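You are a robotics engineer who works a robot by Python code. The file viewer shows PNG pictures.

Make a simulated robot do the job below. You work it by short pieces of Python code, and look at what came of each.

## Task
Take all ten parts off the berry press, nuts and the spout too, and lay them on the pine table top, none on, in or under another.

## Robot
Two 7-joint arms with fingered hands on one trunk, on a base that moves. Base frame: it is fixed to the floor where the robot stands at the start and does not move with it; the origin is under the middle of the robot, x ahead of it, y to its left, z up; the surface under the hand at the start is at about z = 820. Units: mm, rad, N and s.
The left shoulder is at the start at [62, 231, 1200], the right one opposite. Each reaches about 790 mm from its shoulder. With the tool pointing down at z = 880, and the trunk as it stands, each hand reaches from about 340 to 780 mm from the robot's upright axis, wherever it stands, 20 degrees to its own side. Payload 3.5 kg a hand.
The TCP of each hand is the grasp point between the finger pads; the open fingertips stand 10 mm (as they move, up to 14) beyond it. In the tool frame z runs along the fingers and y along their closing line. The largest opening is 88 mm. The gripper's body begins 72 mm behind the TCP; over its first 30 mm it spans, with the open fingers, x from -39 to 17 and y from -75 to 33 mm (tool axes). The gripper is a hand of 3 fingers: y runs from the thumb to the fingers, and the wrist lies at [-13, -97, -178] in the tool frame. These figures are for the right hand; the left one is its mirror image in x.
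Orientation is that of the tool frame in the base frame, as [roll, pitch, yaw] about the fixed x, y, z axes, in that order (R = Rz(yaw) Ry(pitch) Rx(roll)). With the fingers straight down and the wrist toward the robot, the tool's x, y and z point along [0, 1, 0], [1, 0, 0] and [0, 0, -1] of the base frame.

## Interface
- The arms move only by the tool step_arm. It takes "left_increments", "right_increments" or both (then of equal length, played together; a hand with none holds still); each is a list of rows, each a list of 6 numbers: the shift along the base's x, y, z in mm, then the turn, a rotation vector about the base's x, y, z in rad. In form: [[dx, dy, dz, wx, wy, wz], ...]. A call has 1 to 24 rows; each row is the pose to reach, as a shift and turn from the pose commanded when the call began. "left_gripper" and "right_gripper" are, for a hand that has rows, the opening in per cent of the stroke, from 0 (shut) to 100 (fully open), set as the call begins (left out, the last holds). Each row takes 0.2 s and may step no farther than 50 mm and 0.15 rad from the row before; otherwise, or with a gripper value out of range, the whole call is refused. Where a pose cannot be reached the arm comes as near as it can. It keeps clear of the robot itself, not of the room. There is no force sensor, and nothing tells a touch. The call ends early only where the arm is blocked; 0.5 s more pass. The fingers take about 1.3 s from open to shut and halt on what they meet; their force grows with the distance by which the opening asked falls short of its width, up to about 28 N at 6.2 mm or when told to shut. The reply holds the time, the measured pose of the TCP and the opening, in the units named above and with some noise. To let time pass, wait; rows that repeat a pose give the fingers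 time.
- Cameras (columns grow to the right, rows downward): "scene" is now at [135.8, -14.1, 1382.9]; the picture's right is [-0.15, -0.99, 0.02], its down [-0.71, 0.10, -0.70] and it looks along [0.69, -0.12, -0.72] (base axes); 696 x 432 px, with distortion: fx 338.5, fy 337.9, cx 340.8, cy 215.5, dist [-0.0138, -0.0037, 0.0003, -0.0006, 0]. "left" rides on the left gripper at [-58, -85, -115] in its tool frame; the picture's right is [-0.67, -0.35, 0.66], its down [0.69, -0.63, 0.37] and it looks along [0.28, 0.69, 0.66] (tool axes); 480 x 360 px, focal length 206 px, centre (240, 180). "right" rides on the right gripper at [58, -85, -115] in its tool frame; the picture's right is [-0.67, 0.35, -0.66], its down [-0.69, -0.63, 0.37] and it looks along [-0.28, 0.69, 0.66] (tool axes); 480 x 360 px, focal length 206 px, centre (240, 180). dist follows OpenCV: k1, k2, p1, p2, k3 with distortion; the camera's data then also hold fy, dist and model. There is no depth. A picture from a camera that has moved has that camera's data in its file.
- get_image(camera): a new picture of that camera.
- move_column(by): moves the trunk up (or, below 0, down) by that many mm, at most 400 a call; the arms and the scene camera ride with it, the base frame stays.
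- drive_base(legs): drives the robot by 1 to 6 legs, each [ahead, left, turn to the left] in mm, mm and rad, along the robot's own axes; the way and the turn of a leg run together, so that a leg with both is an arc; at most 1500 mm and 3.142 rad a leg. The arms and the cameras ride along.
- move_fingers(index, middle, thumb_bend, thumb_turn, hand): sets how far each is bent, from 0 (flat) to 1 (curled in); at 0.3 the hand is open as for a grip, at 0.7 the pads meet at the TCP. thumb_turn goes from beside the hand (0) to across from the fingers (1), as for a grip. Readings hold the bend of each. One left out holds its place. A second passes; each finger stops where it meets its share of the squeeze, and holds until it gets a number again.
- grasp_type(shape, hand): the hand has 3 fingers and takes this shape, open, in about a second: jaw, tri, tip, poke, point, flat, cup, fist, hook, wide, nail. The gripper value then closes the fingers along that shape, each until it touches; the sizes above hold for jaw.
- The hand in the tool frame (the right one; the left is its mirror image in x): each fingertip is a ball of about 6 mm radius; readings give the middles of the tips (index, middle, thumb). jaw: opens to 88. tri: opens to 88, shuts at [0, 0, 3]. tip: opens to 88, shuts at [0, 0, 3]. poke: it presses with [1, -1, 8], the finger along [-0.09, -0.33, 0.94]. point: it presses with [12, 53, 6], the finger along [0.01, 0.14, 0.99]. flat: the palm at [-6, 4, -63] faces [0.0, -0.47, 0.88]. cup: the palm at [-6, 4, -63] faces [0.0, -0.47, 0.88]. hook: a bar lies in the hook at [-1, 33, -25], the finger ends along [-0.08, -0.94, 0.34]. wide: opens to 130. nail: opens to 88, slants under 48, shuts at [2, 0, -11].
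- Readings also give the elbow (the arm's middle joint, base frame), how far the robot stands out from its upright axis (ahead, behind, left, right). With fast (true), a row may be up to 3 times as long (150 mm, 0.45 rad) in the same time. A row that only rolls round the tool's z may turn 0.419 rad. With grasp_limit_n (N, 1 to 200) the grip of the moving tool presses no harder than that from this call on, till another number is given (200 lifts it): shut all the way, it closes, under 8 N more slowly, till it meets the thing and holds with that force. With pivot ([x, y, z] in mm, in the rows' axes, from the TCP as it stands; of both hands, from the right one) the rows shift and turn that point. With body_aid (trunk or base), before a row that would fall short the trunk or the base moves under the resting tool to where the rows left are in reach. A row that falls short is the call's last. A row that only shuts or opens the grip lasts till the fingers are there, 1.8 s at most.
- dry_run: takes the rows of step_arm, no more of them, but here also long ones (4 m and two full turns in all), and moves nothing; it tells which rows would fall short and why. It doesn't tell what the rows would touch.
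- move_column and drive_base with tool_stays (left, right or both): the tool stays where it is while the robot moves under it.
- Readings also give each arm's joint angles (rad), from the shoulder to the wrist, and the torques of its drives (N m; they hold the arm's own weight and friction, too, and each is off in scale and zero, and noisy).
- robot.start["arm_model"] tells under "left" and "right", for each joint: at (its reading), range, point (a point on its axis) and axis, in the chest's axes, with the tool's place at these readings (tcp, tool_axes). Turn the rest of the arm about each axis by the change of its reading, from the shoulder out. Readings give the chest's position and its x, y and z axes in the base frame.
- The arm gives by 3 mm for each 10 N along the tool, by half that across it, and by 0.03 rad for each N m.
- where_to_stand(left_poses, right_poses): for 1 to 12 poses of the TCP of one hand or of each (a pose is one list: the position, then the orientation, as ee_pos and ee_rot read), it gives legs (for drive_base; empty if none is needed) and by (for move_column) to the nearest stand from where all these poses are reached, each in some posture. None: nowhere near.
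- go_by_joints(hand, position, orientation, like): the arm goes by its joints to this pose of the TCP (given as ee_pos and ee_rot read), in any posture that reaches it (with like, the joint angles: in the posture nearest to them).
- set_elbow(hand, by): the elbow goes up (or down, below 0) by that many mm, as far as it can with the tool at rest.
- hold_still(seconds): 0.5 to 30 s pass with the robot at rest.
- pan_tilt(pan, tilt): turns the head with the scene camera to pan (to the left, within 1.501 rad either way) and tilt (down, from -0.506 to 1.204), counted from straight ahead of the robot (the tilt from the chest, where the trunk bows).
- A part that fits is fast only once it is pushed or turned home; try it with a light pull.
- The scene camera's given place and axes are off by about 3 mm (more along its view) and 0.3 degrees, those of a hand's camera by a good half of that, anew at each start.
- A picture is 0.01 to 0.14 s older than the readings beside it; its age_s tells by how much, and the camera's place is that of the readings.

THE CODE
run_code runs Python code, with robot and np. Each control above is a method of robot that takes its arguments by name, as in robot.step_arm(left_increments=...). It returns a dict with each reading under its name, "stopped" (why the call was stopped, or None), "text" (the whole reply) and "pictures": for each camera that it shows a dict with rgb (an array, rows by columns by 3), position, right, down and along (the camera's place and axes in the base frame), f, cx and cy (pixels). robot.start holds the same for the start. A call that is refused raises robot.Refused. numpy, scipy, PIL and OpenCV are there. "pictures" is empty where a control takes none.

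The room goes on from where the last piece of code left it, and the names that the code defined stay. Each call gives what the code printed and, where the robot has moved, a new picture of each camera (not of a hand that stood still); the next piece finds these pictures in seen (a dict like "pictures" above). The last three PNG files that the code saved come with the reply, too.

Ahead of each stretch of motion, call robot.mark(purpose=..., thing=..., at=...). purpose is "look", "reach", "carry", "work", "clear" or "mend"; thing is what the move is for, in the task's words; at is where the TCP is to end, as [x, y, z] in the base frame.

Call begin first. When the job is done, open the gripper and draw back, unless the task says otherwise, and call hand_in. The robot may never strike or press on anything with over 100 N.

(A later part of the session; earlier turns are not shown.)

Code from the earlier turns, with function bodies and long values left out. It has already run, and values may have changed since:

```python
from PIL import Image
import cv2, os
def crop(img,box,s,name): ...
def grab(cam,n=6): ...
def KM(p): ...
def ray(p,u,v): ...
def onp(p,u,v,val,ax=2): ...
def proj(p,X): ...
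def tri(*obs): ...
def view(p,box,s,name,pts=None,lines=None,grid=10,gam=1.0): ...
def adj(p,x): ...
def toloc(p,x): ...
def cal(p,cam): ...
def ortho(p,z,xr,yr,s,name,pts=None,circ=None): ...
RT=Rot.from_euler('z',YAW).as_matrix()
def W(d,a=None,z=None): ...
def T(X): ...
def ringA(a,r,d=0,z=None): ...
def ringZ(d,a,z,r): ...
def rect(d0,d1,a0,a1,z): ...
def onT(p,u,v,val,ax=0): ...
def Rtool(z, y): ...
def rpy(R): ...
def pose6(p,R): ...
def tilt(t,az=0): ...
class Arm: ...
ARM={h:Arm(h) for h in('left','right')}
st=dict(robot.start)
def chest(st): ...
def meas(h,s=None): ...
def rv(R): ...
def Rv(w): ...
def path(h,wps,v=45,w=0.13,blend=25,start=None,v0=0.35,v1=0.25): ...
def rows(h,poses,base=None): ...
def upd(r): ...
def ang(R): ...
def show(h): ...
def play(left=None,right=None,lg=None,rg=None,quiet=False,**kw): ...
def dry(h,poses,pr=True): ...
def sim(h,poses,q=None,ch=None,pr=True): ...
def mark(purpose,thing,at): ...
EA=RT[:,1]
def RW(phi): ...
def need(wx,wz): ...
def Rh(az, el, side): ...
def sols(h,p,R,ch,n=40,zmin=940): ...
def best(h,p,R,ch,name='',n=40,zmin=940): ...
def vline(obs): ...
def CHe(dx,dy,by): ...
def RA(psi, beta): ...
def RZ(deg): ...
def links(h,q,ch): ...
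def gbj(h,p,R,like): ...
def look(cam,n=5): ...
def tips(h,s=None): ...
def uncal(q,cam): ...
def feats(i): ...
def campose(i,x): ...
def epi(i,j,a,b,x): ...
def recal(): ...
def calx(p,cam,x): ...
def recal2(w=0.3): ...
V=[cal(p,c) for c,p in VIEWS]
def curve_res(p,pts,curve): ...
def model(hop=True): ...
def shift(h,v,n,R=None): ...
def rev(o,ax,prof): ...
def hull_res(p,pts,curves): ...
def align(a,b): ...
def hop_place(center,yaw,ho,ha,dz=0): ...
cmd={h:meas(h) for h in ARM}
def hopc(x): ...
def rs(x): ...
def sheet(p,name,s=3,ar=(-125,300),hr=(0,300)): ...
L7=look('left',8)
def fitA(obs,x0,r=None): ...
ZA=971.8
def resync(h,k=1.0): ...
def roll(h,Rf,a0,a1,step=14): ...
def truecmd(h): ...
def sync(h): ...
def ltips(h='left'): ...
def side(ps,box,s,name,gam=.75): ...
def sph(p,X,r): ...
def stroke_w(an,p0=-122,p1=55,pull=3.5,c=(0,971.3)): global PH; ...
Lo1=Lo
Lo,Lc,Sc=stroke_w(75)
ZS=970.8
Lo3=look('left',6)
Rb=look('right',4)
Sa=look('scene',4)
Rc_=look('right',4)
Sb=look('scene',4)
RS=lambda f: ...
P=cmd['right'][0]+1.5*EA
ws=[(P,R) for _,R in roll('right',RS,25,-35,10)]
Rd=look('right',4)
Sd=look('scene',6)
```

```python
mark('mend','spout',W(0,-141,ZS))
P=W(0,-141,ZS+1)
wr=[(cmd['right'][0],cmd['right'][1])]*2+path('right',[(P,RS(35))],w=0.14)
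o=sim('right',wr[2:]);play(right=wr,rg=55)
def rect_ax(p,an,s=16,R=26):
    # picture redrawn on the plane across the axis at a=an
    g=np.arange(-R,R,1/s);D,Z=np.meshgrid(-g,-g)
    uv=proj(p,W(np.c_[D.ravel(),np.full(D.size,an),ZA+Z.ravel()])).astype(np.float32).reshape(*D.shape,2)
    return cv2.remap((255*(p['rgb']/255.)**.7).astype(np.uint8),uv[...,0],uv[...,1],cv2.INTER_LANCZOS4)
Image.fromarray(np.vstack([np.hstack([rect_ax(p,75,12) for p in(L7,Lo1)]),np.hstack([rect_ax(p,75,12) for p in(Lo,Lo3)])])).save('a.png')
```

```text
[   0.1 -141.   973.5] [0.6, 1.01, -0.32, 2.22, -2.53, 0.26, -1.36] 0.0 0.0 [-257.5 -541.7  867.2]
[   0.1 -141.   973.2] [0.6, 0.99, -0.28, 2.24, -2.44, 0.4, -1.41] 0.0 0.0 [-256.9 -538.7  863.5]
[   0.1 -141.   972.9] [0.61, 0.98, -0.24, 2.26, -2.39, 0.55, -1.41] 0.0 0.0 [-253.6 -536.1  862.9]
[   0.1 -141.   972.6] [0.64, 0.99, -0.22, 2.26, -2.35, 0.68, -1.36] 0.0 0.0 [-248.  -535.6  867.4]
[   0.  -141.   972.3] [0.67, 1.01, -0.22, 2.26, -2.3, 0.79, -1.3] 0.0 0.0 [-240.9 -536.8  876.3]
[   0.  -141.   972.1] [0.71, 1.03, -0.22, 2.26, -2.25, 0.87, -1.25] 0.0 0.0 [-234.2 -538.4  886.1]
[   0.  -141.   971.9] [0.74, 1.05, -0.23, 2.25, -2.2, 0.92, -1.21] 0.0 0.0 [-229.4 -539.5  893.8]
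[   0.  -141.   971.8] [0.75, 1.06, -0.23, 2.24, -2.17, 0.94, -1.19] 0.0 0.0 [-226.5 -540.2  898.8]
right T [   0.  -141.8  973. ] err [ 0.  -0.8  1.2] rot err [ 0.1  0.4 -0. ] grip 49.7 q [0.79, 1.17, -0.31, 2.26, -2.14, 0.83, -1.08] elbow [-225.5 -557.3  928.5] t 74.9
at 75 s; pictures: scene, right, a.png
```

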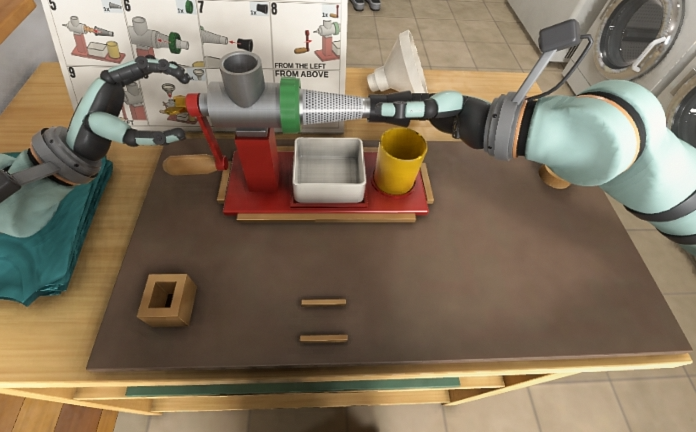

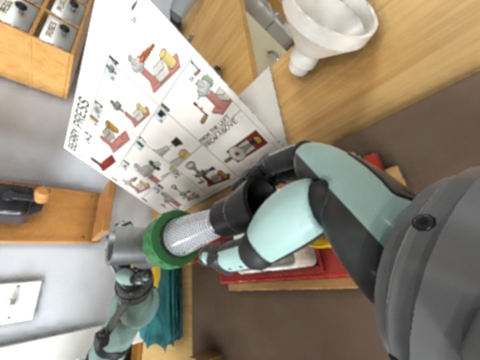

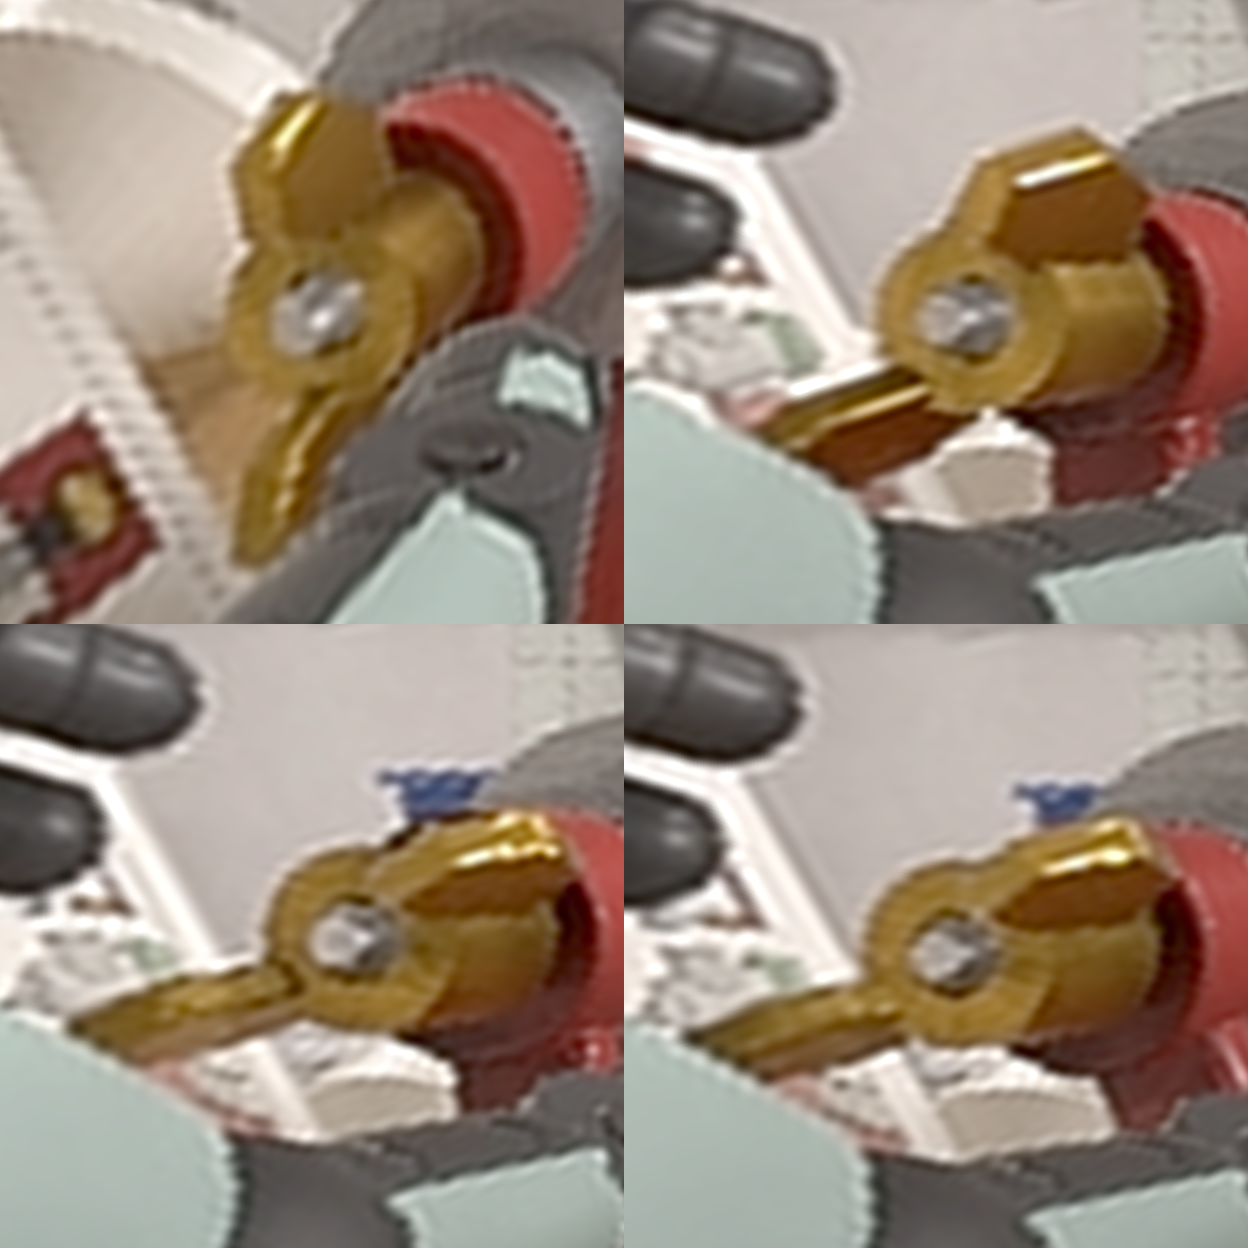

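```python
def patchshift(pa,pb,X,n,half=14,s=2):
    # move of a patch (plane through X facing the camera) between two pictures, in mm along right and down
    v=X-pa['position'];v/=np.linalg.norm(v);e1=-EA-v*(-EA@v);e1/=np.linalg.norm(e1);e2=np.cross(v,e1)
    g=np.arange(-half,half,1/s);U,Vv=np.meshgrid(g,g);P=X+U.reshape(-1,1)*e1+Vv.reshape(-1,1)*e2;ims=[]
    for p in(pa,pb):
        uv=proj(p,P).astype(np.float32).reshape(*U.shape,2);ims.append(cv2.cvtColor(cv2.remap(p['rgb'],uv[...,0],uv[...,1],cv2.INTER_CUBIC),cv2.COLOR_RGB2GRAY).astype(np.float32))
    M=np.eye(2,3,dtype=np.float32)
    try: cc,M=cv2.findTransformECC(ims[0],ims[1],M,cv2.MOTION_TRANSLATION,(3,100,1e-5),None,3)
    except Exception as e: return n,None
    return n,(M[:,2]/s).round(2).tolist(),round(cc,3)
Sa_=Sa;Snow=look('scene',6)
PT=dict(sock=W(-195,103,877),bar=W(-171,-55,843),baseL=W(-54,47,850),baseR=W(-54,-218,850),post=W(-20,18,942),neck=W(0,18,1021),ring=W(0,-40,1000),hub=W(0,55,980))
for nm,pb in(('pulled',Sb),('now',Snow)):
    print(nm,[patchshift(Sa_,pb,X,k) for k,X in PT.items()])
side([Sa_,Sb,Snow],(295,85,375,135),6,'a.png',gam=1.3)
```

```text
pulled [('sock', [-0.05000000074505806, -0.10999999940395355], 0.983), ('bar', [-0.28999999165534973, 0.10999999940395355], 0.975), ('baseL', [-0.18000000715255737, 0.03999999910593033], 0.943), ('baseR', [-0.25, -0.25], 0.883), ('post', [-0.25, -0.009999999776482582], 0.987), ('neck', [0.12999999523162842, 0.019999999552965164], 0.984), ('ring', [-0.7200000286102295, 0.009999999776482582], 0.935), ('hub', [-0.25, 0.009999999776482582], 0.965)]
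now [('sock', [0.029999999329447746, 0.15000000596046448], 0.983), ('bar', [0.15000000596046448, 0.019999999552965164], 0.963), ('baseL', [-0.009999999776482582, 0.05999999865889549], 0.948), ('baseR', [0.1599999964237213, -0.3199999928474426], 0.978), ('post', [0.05000000074505806, 0.1899999976158142], 0.939), ('neck', [-0.20000000298023224, 0.27000001072883606], 0.974), ('ring', [-0.0, -0.029999999329447746], 0.944), ('hub', [-0.17000000178813934, 0.3199999928474426], 0.939)]
at 75 s; pictures: a.png
```

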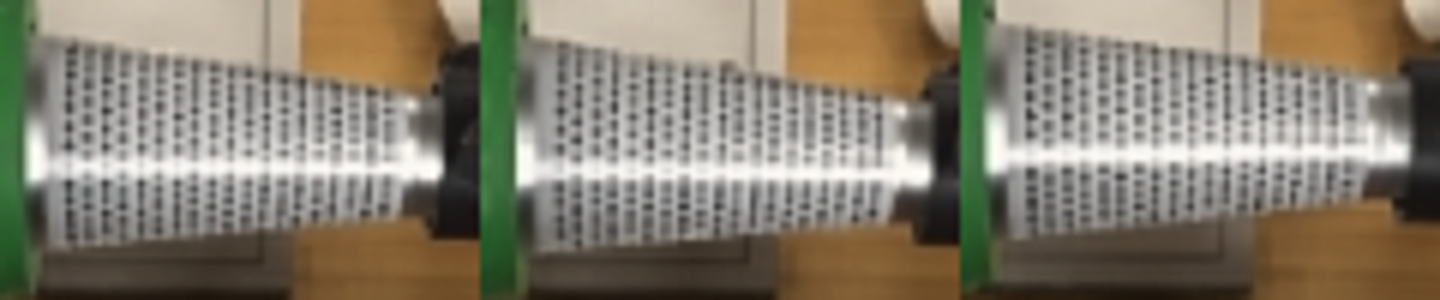

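```python
def force(h,tau0):
    c,Rc=chest(st);t,R,Ps,As=ARM[h].fk(st[h+'_joint angles']);J=np.cross(As,t-Ps)/1000
    d=np.array(st[h+'_joint torques'])-tau0;F_=np.linalg.lstsq(J,d,rcond=None)[0];return (Rc@F_)@RT
def tau(h,n=6): return np.mean([upd(robot.get_image(camera='scene'))[h+'_joint torques'] for i in range(n)],0)
sync('right');ZS=968.5
mark('reach','spout',W(-.5,-140,ZS))
play(right=[(W(-.5,-140,ZS),cmd['right'][1])]*2)
play(right=[cmd['right']],rg=0);ltips('right');t0=tau('right');a0=T(meas('right')[0])[1];Sa=look('scene',4)
mark('work','spout',W(0,-175,ZS))
for k in range(2):
    play(right=shift('right',[0,-6 if k==0 else -3,0],3 if k==0 else 2));ltips('right');f=a0-T(meas('right')[0])[1];print('followed',f,'F',force('right',t0))
    if f>4.5: break
Sb=look('scene',4);print([patchshift(Sa,Sb,X,k)[:2] for k,X in PT.items()])
side([Sa,Sb],(270,70,420,150),4.8,'c.png')
```

```text
right T [  -0.2 -140.9  967.4] err [ 0.3 -0.9 -1.1] rot err [ 0.1  0.4 -0. ] grip 49.7 q [0.78, 1.17, -0.31, 2.26, -2.15, 0.82, -1.08] elbow [-229.7 -554.4  925.8] t 75.3
right T [  -0.3 -140.8  967.4] err [ 0.2 -0.8 -1.1] rot err [ 0.1  0.3 -0. ] grip 21.8 q [0.78, 1.17, -0.31, 2.26, -2.15, 0.82, -1.08] elbow [-229.7 -554.4  925.8] t 77.2
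[[5.2, 19.6, 2.6], [-9.1, 14.9, 3.4], [0.0, -16.9, 1.7]] [array([  18.7, -138.2,  960.3]), array([   6.6, -137.4,  951.4]), array([ -14.1, -139.1,  977.2])]
Traceback (most recent call last):
  File "code53", line 9, in <module>
    play(right=[cmd['right']],rg=0);ltips('right');t0=tau('right');a0=T(meas('right')[0])[1];Sa=look('scene',4)
                                                      ~~~^^^^^^^^^
  File "code53", line 5, in tau
    def tau(h,n=6): return np.mean([upd(robot.get_image(camera='scene'))[h+'_joint torques'] for i in range(n)],0)
                                    ~~~~~~~~~~~~~~~~~~~~~~~~~~~~~~~~~~~~^^^^^^^^^^^^^^^^^^^^
KeyError: 'right_joint torques'
at 77 s; pictures: scene, right
```

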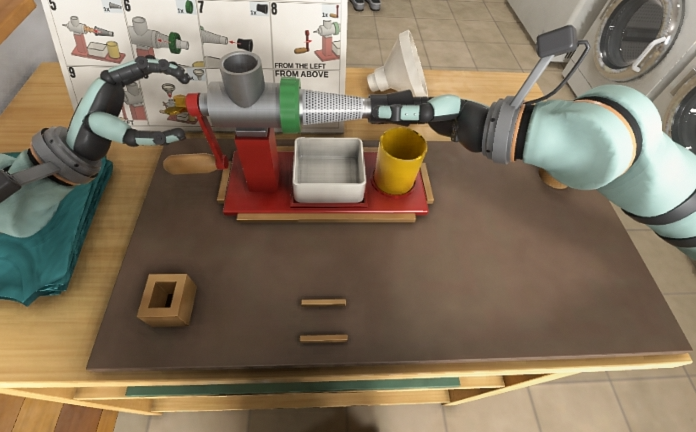

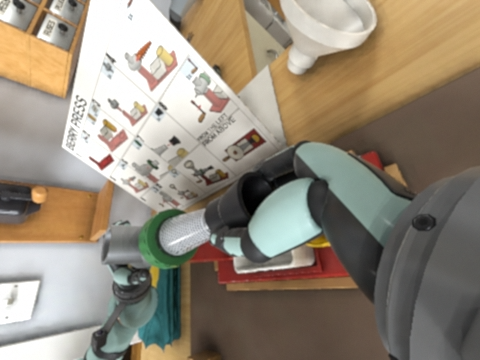

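```python
t0=np.array(st['right_joint torques']);a0=T(meas('right')[0])[1];Sa=look('scene',4)
mark('work','spout',W(0,-175,ZS))
for k in range(2):
    play(right=shift('right',[0,-6 if k==0 else -3,0],3 if k==0 else 2));ltips('right');f=a0-T(meas('right')[0])[1];print('followed',f,'F',force('right',t0))
    if f>4.5: break
Sb=look('scene',4);print([patchshift(Sa,Sb,X,k)[:2] for k,X in PT.items()])
side([Sa,Sb],(270,70,420,150),4.8,'c.png')
```

```text
right T [  -0.8 -146.5  968.8] err [-0.3 -0.5  0.3] rot err [ 0.1  0.3 -0. ] grip 20.7 q [0.76, 1.19, -0.29, 2.26, -2.12, 0.81, -1.1] elbow [-233.1 -560.9  927. ] t 78.1
[[5.8, 18.5, 3.3], [-9.4, 14.1, 2.7], [-0.5, -15.5, 1.8]] [array([  17.7, -143.2,  962.9]), array([   5.3, -143.8,  953. ]), array([ -13.7, -144.7,  977.3])]
followed 5.6877161727263115 F [-0.5 -2.5  0.4]
[('sock', [-0.019999999552965164, -0.05000000074505806]), ('bar', [0.05000000074505806, 0.03999999910593033]), ('baseL', [0.029999999329447746, -0.029999999329447746]), ('baseR', [0.10999999940395355, -0.11999999731779099]), ('post', [0.23000000417232513, -0.07000000029802322]), ('neck', [0.05000000074505806, -0.05000000074505806]), ('ring', [0.029999999329447746, -0.05000000074505806]), ('hub', [0.029999999329447746, 0.009999999776482582])]
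at 78 s; pictures: scene, right, c.png
```

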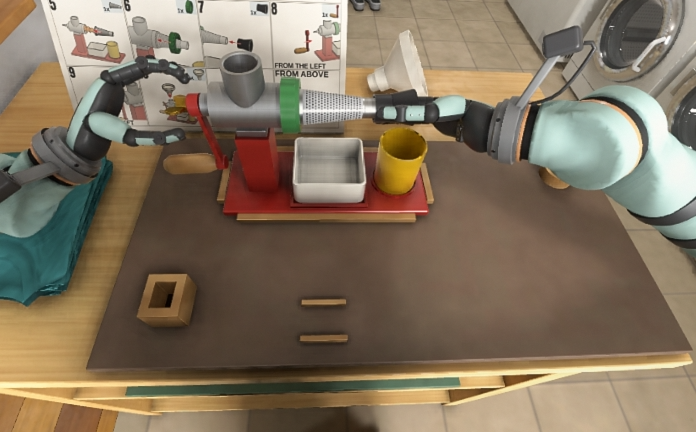

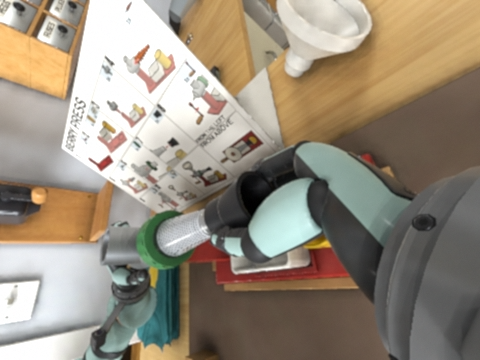

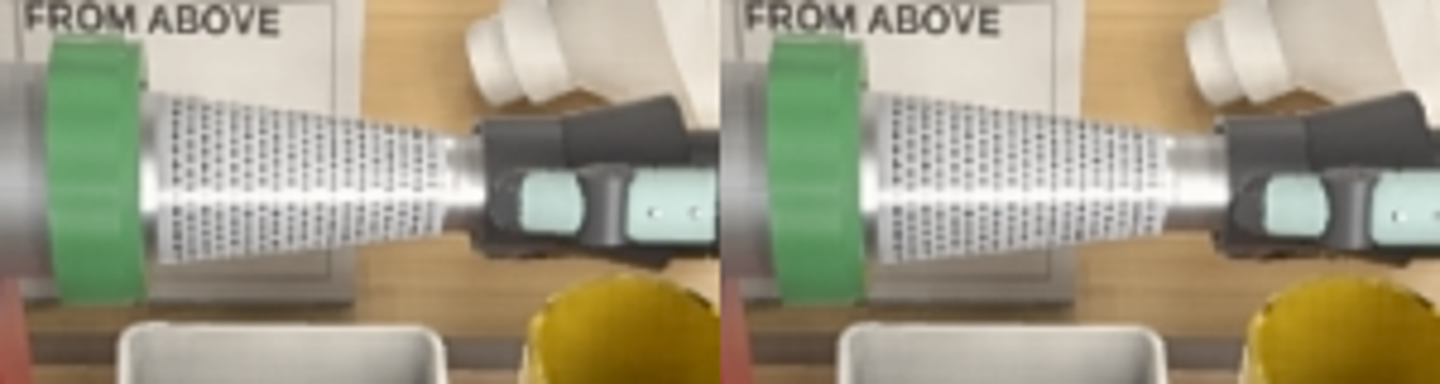

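```python
play(right=path('right',[(cmd['right'][0]-28*EA+[0,0,2],cmd['right'][1])],v=12));ltips('right')
Sb=look('scene',6);Rb=look('right',6)
view(Sb,(340,70,460,150),11,'a.png',gam=.6);view(Rb,(170,150,290,270),9,'b.png',gam=.6)
```

```text
right T [  -0.  -173.8  970.6] err [0.5 0.2 0.1] rot err [-0.   0.3  0. ] grip 20.6 q [0.67, 1.25, -0.21, 2.25, -1.96, 0.76, -1.21] elbow [-250.8 -575.2  937.7] t 79.2
[[5.8, 18.5, 3.3], [-9.4, 14.1, 2.7], [-0.5, -15.5, 1.8]] [array([  18.4, -170.5,  964.6]), array([   6.1, -171.1,  954.8]), array([ -13. , -172. ,  979.1])]
at 79 s; pictures: scene, right, a.png, b.png
```

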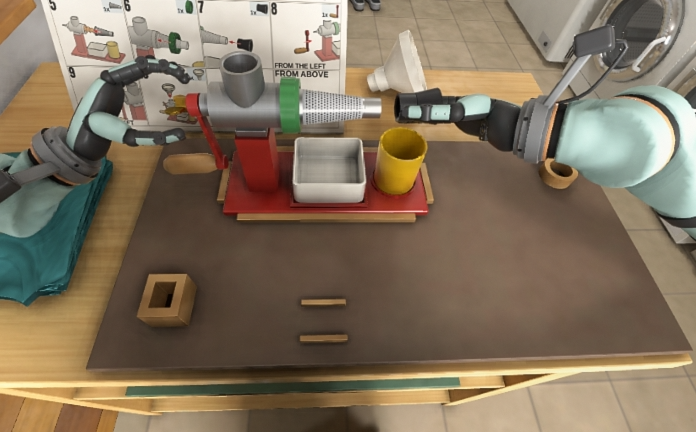

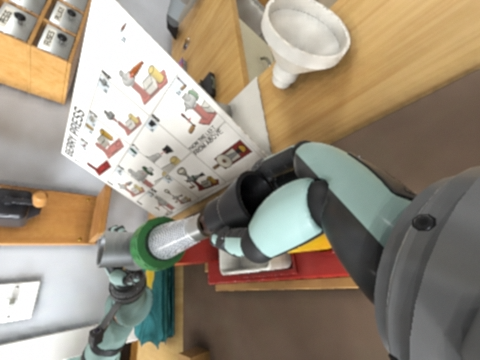

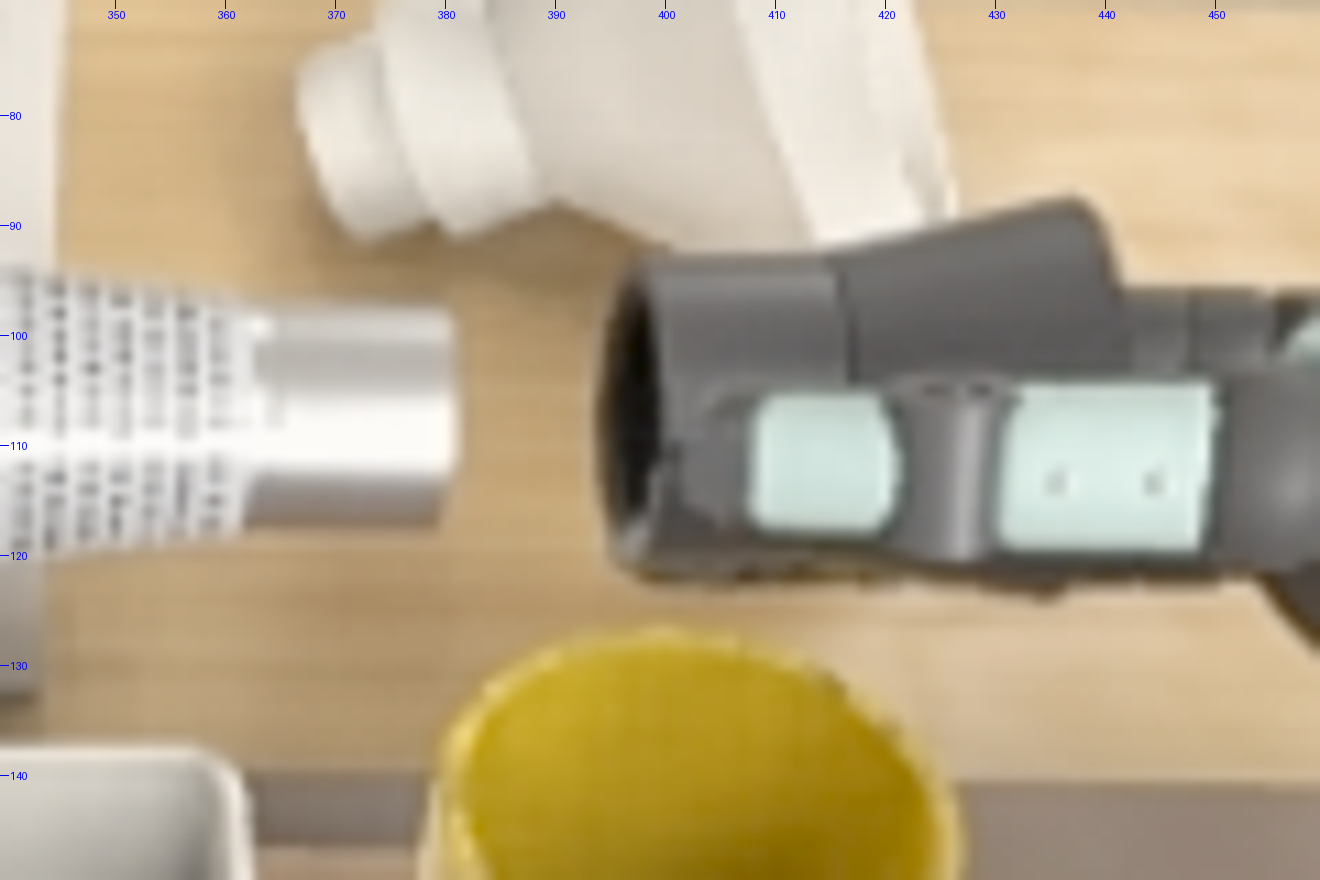

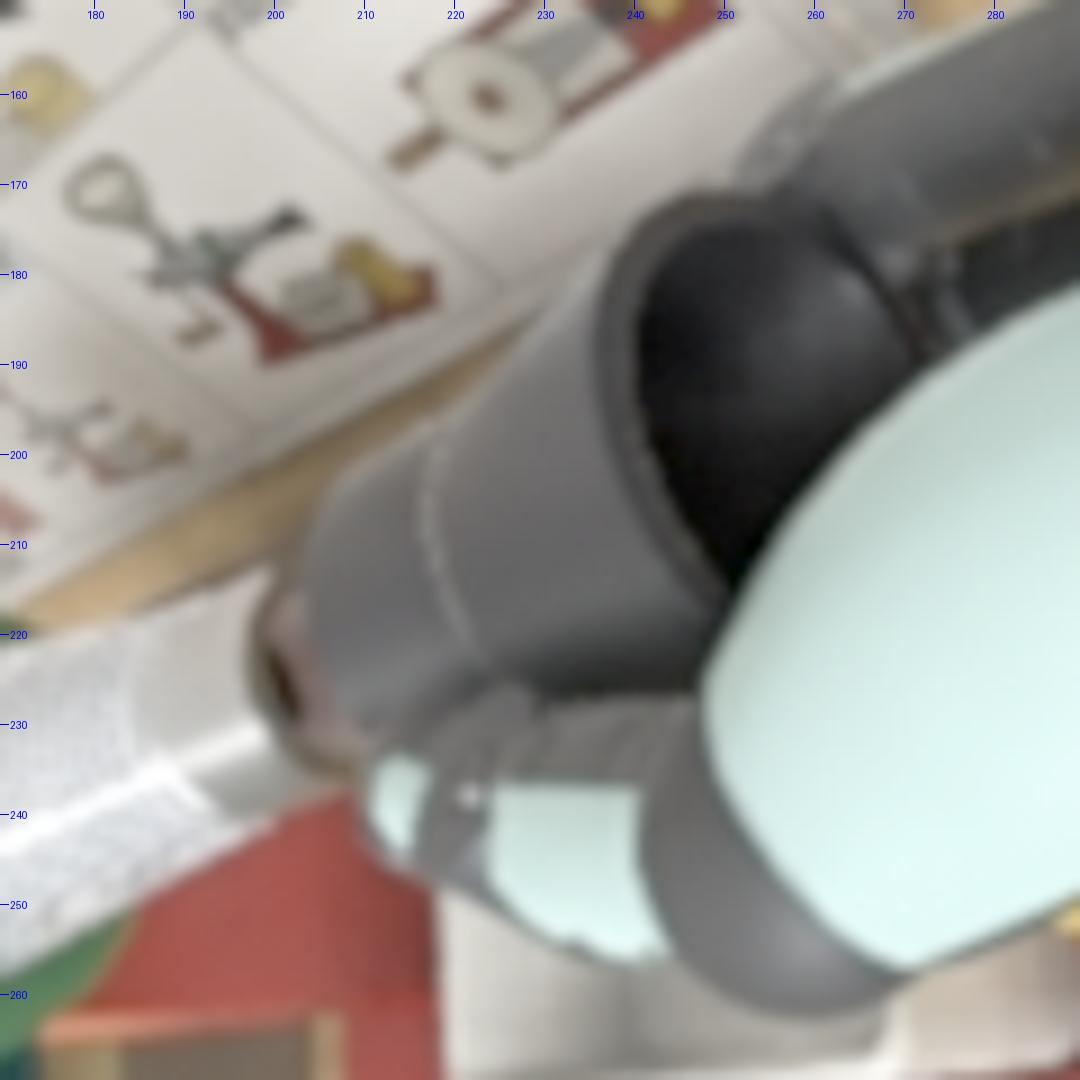

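```python
e_=onT(Sb,396.5,107.3,2.5,0);print('collar end',e_, R_:=meas('right')[1].T@(W(e_)-meas('right')[0]))
Rv_=tilt(0,-12);ps=W(255,-452,820+R_[2])
ws=path('right',[(W(15,-230,1000),Rv(EA*-0.1)@RA(35,78)),(ps+[-25,10,85],Rv_),(ps+[0,0,30],Rv_),(ps+[0,0,8],Rv_)],blend=70)
dry('right',ws);o=sim('right',ws[::2]+ws[-1:])
```

```text
collar end [   2.5 -162.5  969.3] [ 0.4  2.8 11.3]
16 every row is in reach
[   3.9 -189.8  978.8] [0.67, 1.31, -0.18, 2.19, -1.79, 0.76, -1.39] 0.0 0.0 [-255.9 -581.3  956.1]
[  28.1 -239.2  991.4] [0.74, 1.44, -0.17, 2.01, -1.54, 0.95, -1.86] 0.0 0.0 [-256.8 -589.   997.1]
[  65.  -280.2  980.5] [0.95, 1.48, -0.34, 1.82, -1.6, 1.15, -2.15] 0.0 0.0 [-239.6 -581.3 1021.7]
[ 103.5 -318.8  965.4] [1.16, 1.46, -0.54, 1.64, -1.76, 1.32, -2.38] 0.0 0.0 [-217.  -567.3 1036.6]
[ 142.  -357.5  950.3] [1.35, 1.41, -0.73, 1.47, -1.94, 1.42, -2.6] 0.0 0.0 [-194.3 -550.  1047.7]
[ 180.6 -396.2  935.2] [1.5, 1.35, -0.91, 1.31, -2.1, 1.43, -2.77] 0.0 0.0 [-172.9 -530.2 1057.3]
[ 224.2 -435.9  908.5] [1.6, 1.25, -1.1, 1.1, -2.2, 1.32, -2.89] 0.1 0.0 [-149.  -503.8 1058. ]
[ 254.2 -451.8  855.4] [1.6, 1.13, -1.25, 0.88, -2.11, 1.12, -2.92] 0.0 0.0 [-128.5 -476.7 1041.6]
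[ 255.  -452.   839.3] [1.6, 1.12, -1.3, 0.86, -2.07, 1.07, -2.89] 0.0 0.0 [-127.3 -474.9 1037.4]
at 79 s; pictures: scene
```

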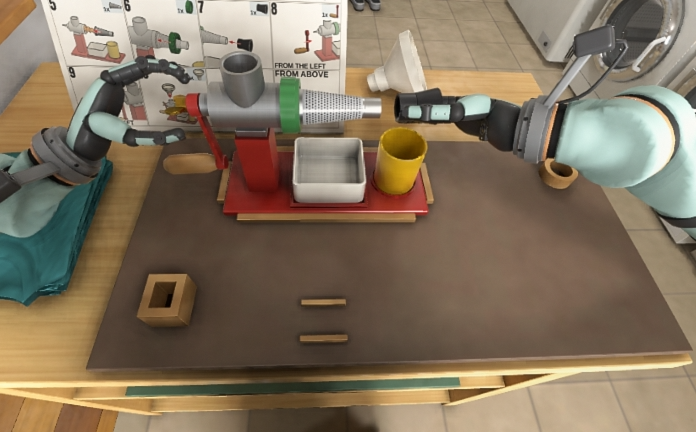

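```python
Rv_=tilt(0,-25)
mark('carry','spout',ps)
ws=path('right',[(W(15,-230,1000),Rv(EA*-0.1)@RA(35,78)),(ps+[-25,10,85],Rv_),(ps+[0,0,35],Rv_),(ps+[0,0,12],Rv_)],blend=70)
dry('right',ws);play(right=ws);ltips('right')
Rp1=look('right',8);Sp1=look('scene',8)
def sweep(pa,pb,dr,ar,zs):
    D,A=np.meshgrid(np.arange(*dr,1.),np.arange(*ar,1.));out=[]
    for z in zs:
        X=W(np.c_[D.ravel(),A.ravel(),np.full(D.size,z)]);ims=[]
        for p in(pa,pb):
            uv=proj(p,X).astype(np.float32).reshape(*D.shape,2);g=cv2.remap(p['rgb'].astype(np.float32).mean(2),uv[...,0],uv[...,1],cv2.INTER_CUBIC)
            g=cv2.GaussianBlur(g,(0,0),2)-cv2.GaussianBlur(g,(0,0),7);ims.append(g[8:-8,8:-8].ravel())
        out.append(np.corrcoef(*ims)[0,1])
    k=int(np.argmax(out));return zs[k],round(out[k],2)
zs=np.arange(805,835,.5)
print(sweep(Rp1,Sp1,(120,200),(-420,-320),zs),sweep(Rp1,Sp1,(280,335),(-400,-330),zs),sweep(Rp1,Rb,(150,290),(-390,-310),zs),sweep(Rp1,V[8],(280,335),(-400,-330),zs))
view(Rp1,(100,100,340,340),5,'b.png',lines=[rect(91,311,-503,-122,820)],gam=.8);view(Sp1,(340,0,620,160),5,'a.png',lines=[rect(91,311,-503,-122,820)])
```

```text
16 every row is in reach
right T [ 255.4 -454.6  843.9] err [ 0.4 -2.6  0.6] rot err [-0.   0.1  0. ] grip 0.0 q [1.54, 1.08, -1.1, 0.9, -2.42, 1.29, -2.69] elbow [-125.9 -470.4 1026.3] t 83.6
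[[4.9, 0.0, 0.8], [-10.1, 0.1, 2.3], [-0.9, 6.1, -0.7]] [array([ 257.4, -450.1,  843.1]), array([ 251.2, -463.8,  841.6]), array([ 260.5, -457.9,  844.6])]
(np.float64(805.0), np.float64(0.09)) (np.float64(820.0), np.float64(0.65)) (np.float64(824.0), np.float64(0.22)) (np.float64(832.0), np.float64(0.19))
at 84 s; pictures: scene, right, b.png, a.png
```

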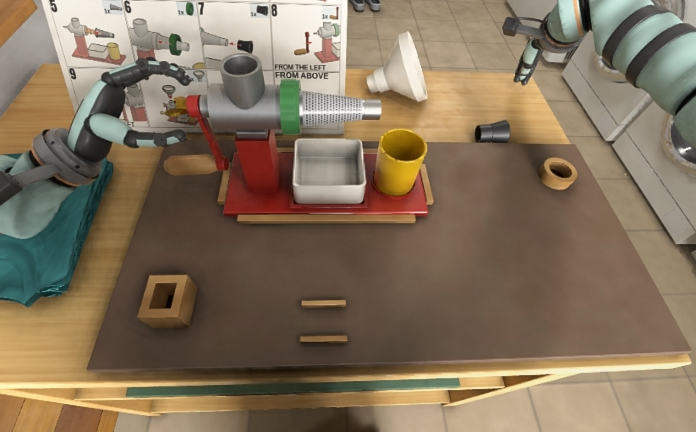

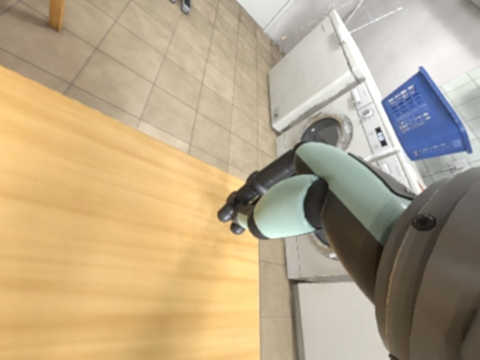

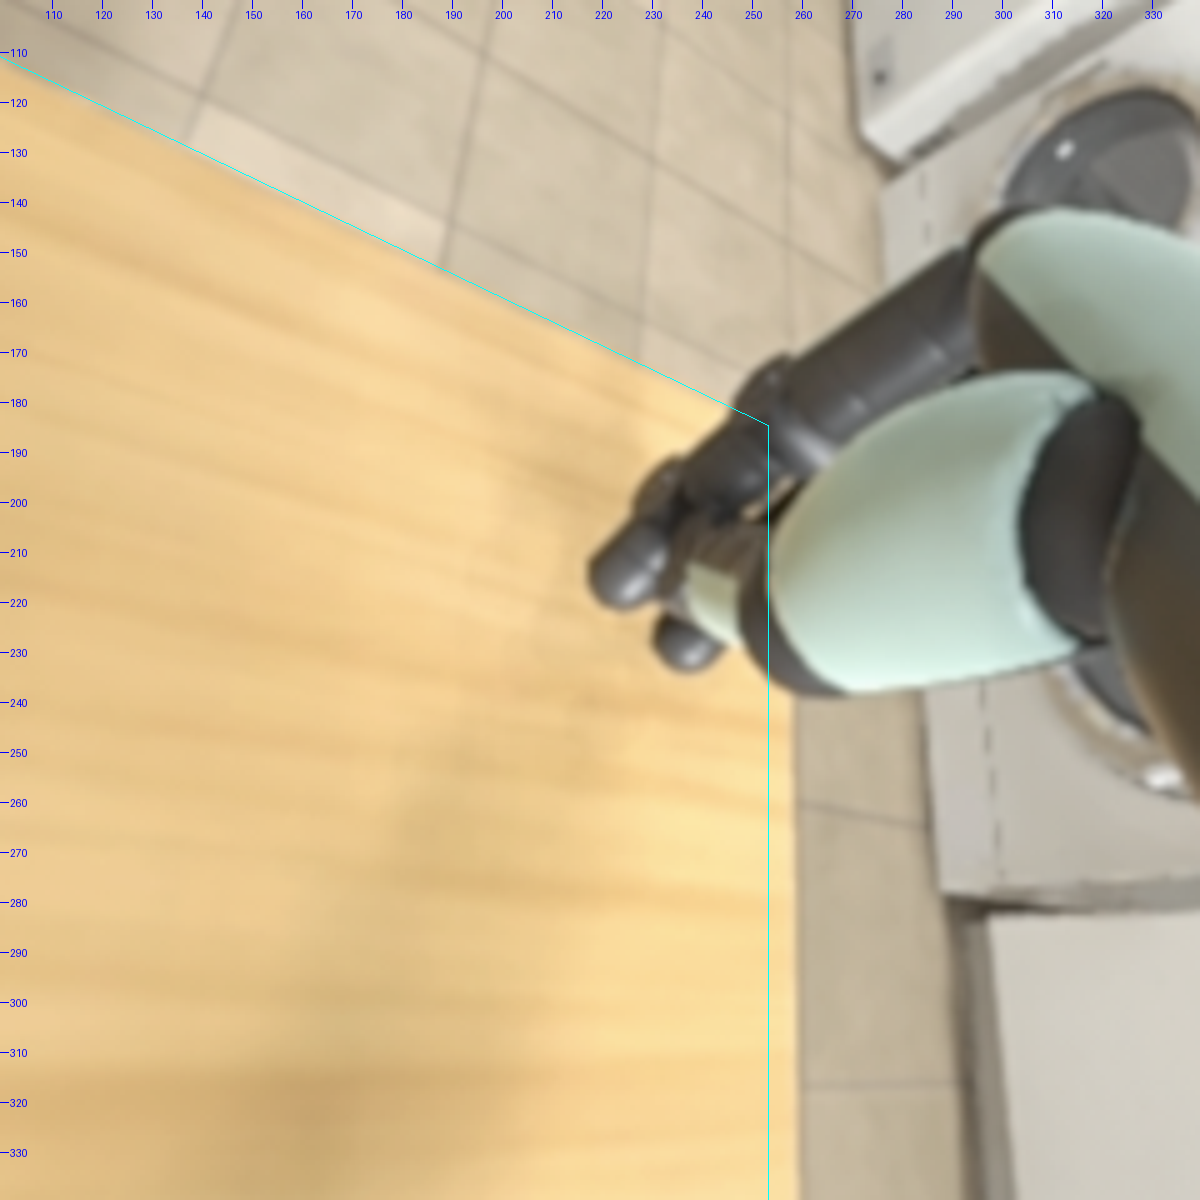

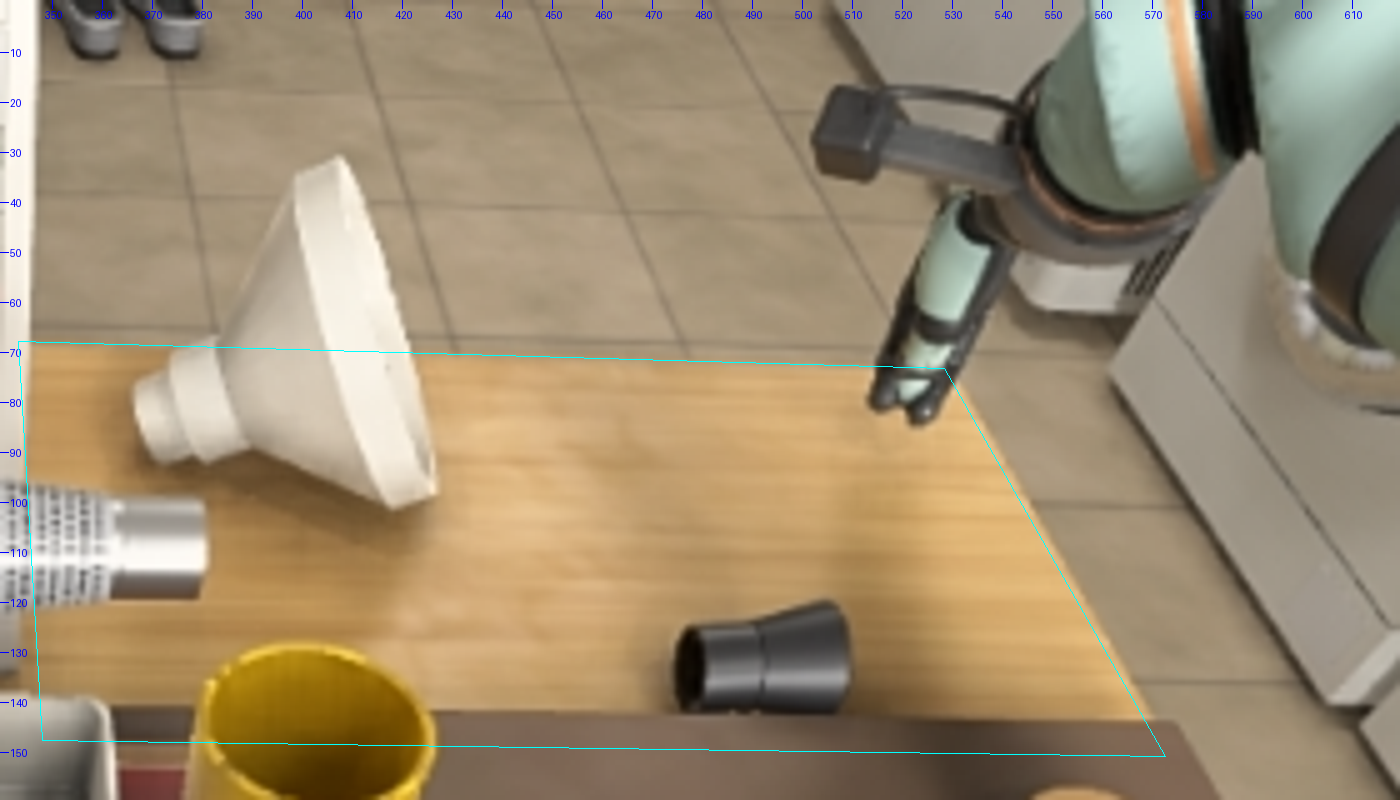

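```python
print(onT(Sp1,477.3,133,834.5,2),onT(Sp1,506.5,131.5,838.5,2))
sync('right')
mark('mend','spout',W(110,-360,840))
Ry=tilt(0,-90)
ws=path('right',[(W(230,-440,880),tilt(0,-35)),(W(112,-362,895),Ry)],blend=50)
dry('right',ws+[(W(110,-360,840),Ry)]);o=sim('right',ws[::2]+[(W(110,-360,840),Ry)])
```

```text
[ 114.  -337.   834.5] [ 114.5 -385.6  838.5]
12 every row is in reach
[ 245.6 -447.6  856.7] [1.61, 1.12, -1.26, 0.97, -2.38, 1.31, -2.56] 0.1 0.0 [-125.9 -474.2 1043.9]
[ 215.6 -430.4  881.5] [1.75, 1.18, -1.44, 1.17, -2.45, 1.53, -2.27] 0.1 0.0 [-132.4 -479.7 1076.3]
[ 185.2 -410.4  885.7] [1.87, 1.18, -1.6, 1.29, -2.48, 1.74, -2.02] 0.1 0.0 [-131.3 -471.5 1098.6]
[ 154.8 -390.3  889.6] [1.99, 1.14, -1.75, 1.36, -2.46, 1.93, -1.81] 0.0 0.0 [-127.9 -456.6 1118.9]
[ 126.8 -371.8  893.1] [2.08, 1.1, -1.86, 1.39, -2.39, 2.08, -1.64] 0.0 0.0 [-124.8 -440.8 1134.9]
[ 112. -362.  895.] [2.12, 1.07, -1.92, 1.4, -2.33, 2.14, -1.54] 0.0 0.0 [-123.8 -431.8 1143.8]
[ 110. -360.  840.] [2.01, 1.04, -1.91, 1.42, -2.31, 2.03, -1.41] 0.0 0.0 [-114.3 -430.7 1116.4]
at 84 s; pictures: scene
```

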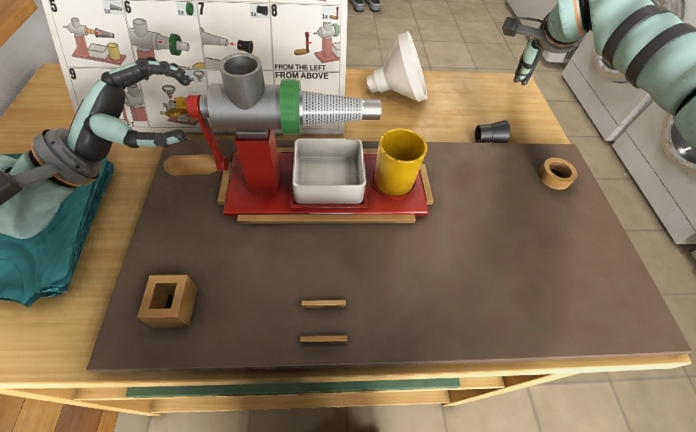

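```python
play(right=ws,rg=75)
Rq=look('right',6);Sq=look('scene',6)
SP=[(0,14.3),(20,14.3),(46,19.3)]
c=rev(W(114,-338,834.5),RT@[0,-1,.05],SP)
view(Rq,(120,150,300,330),6,'b.png',lines=c+[rect(-236,91,-494,158,835)],pts=tips('right'),gam=.7);view(Sq,(380,0,580,170),6,'a.png',lines=c)
```

```text
right T [ 110.6 -361.8  894.1] err [-1.4  0.2 -0.9] rot err [ 0.1 -0.  -0.3] grip 66.8 q [2.03, 1.1, -1.75, 1.42, -2.5, 2.28, -1.62] elbow [-125.8 -445.1 1127.5] t 86.3
at 86 s; pictures: scene, right, b.png, a.png
```

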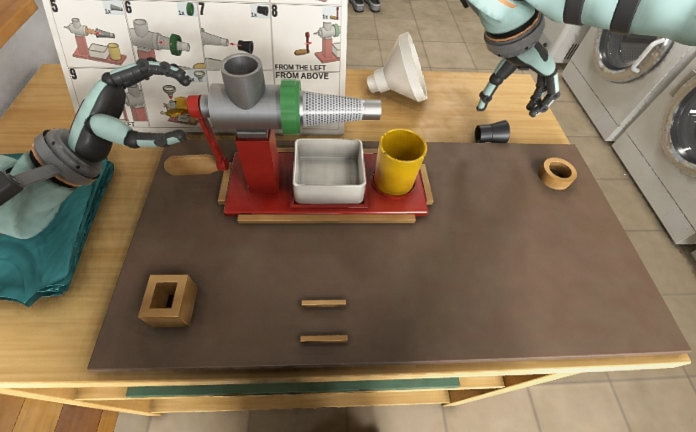

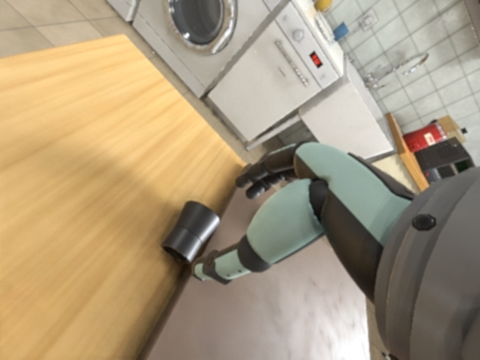

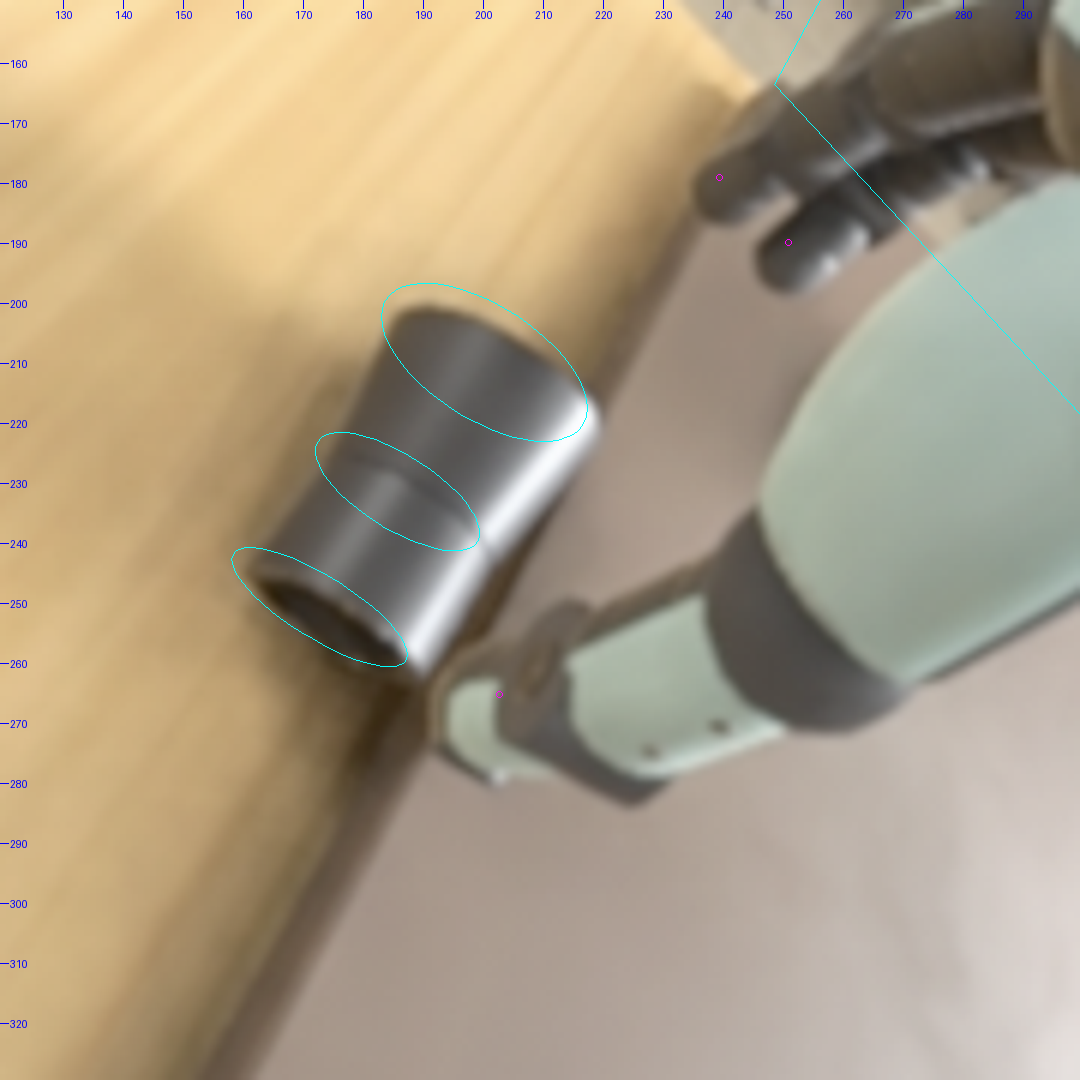

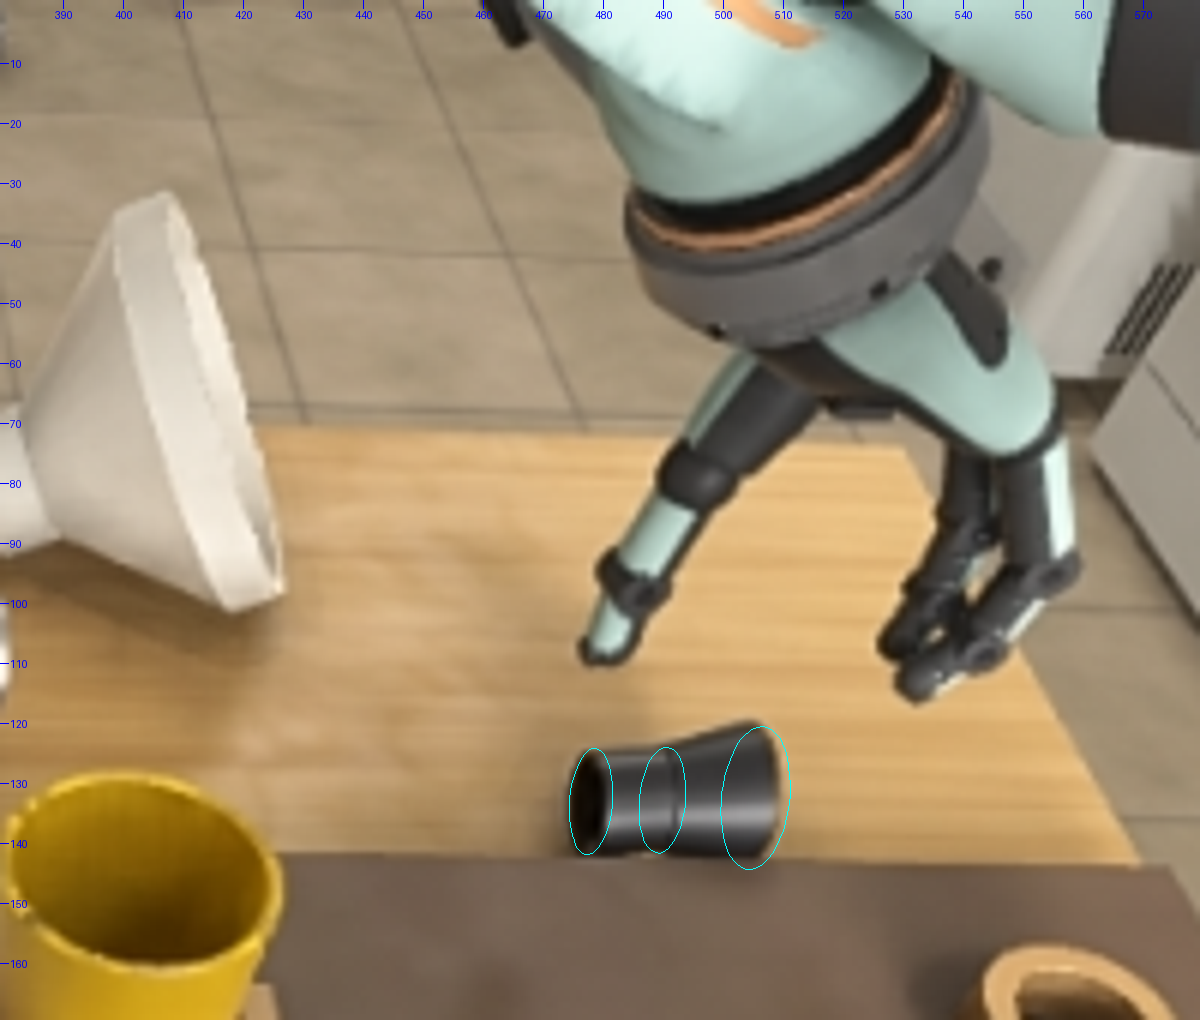

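```python
play(right=path('right',[(W(114.5,-359.5,865),Ry),(W(114.5,-359.5,840),Ry)],v=18,blend=20),rg=68)
play(right=[cmd['right']],rg=0,grasp_limit_n=10);ltips('right')
play(right=shift('right',[3,0,24],3));ltips('right')
Rq=look('right',6);Sq=look('scene',6)
view(Rq,(150,140,330,320),6,'b.png',gam=.6);view(Sq,(430,40,580,170),8,'a.png',gam=.7)
```

```text
right T [ 114.9 -360.   839.3] err [ 0.4 -0.5 -0.7] rot err [ 0.2  0.2 -0.2] grip 59.3 q [1.9, 1.06, -1.72, 1.4, -2.5, 2.19, -1.52] elbow [-116.  -438.4 1095. ] t 88.3
right T [ 114.9 -360.   839.3] err [ 0.4 -0.5 -0.7] rot err [ 0.2  0.2 -0.2] grip 24.2 q [1.9, 1.06, -1.72, 1.4, -2.5, 2.19, -1.52] elbow [-116.  -438.4 1095. ] t 90.0
[[5.3, 18.5, 3.9], [-8.6, 12.9, 4.6], [-0.1, -24.9, 2.4]] [array([ 120.1, -378.5,  835.3]), array([ 106.2, -372.9,  834.7]), array([ 114.8, -335.1,  837. ])]
right T [ 120.1 -359.3  864.6] err [2.6 0.2 0.6] rot err [ 0.2  0.2 -0.2] grip 21.4 q [1.96, 1.06, -1.74, 1.37, -2.49, 2.21, -1.58] elbow [-115.6 -436.7 1108. ] t 91.0
[[4.7, 15.1, 2.8], [-8.8, 7.3, 2.4], [0.1, -21.0, 1.6]] [array([ 124.8, -374.4,  861.7]), array([ 111.3, -366.6,  862.2]), array([ 120.3, -338.3,  863.1])]
at 91 s; pictures: scene, right, b.png, a.png
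```

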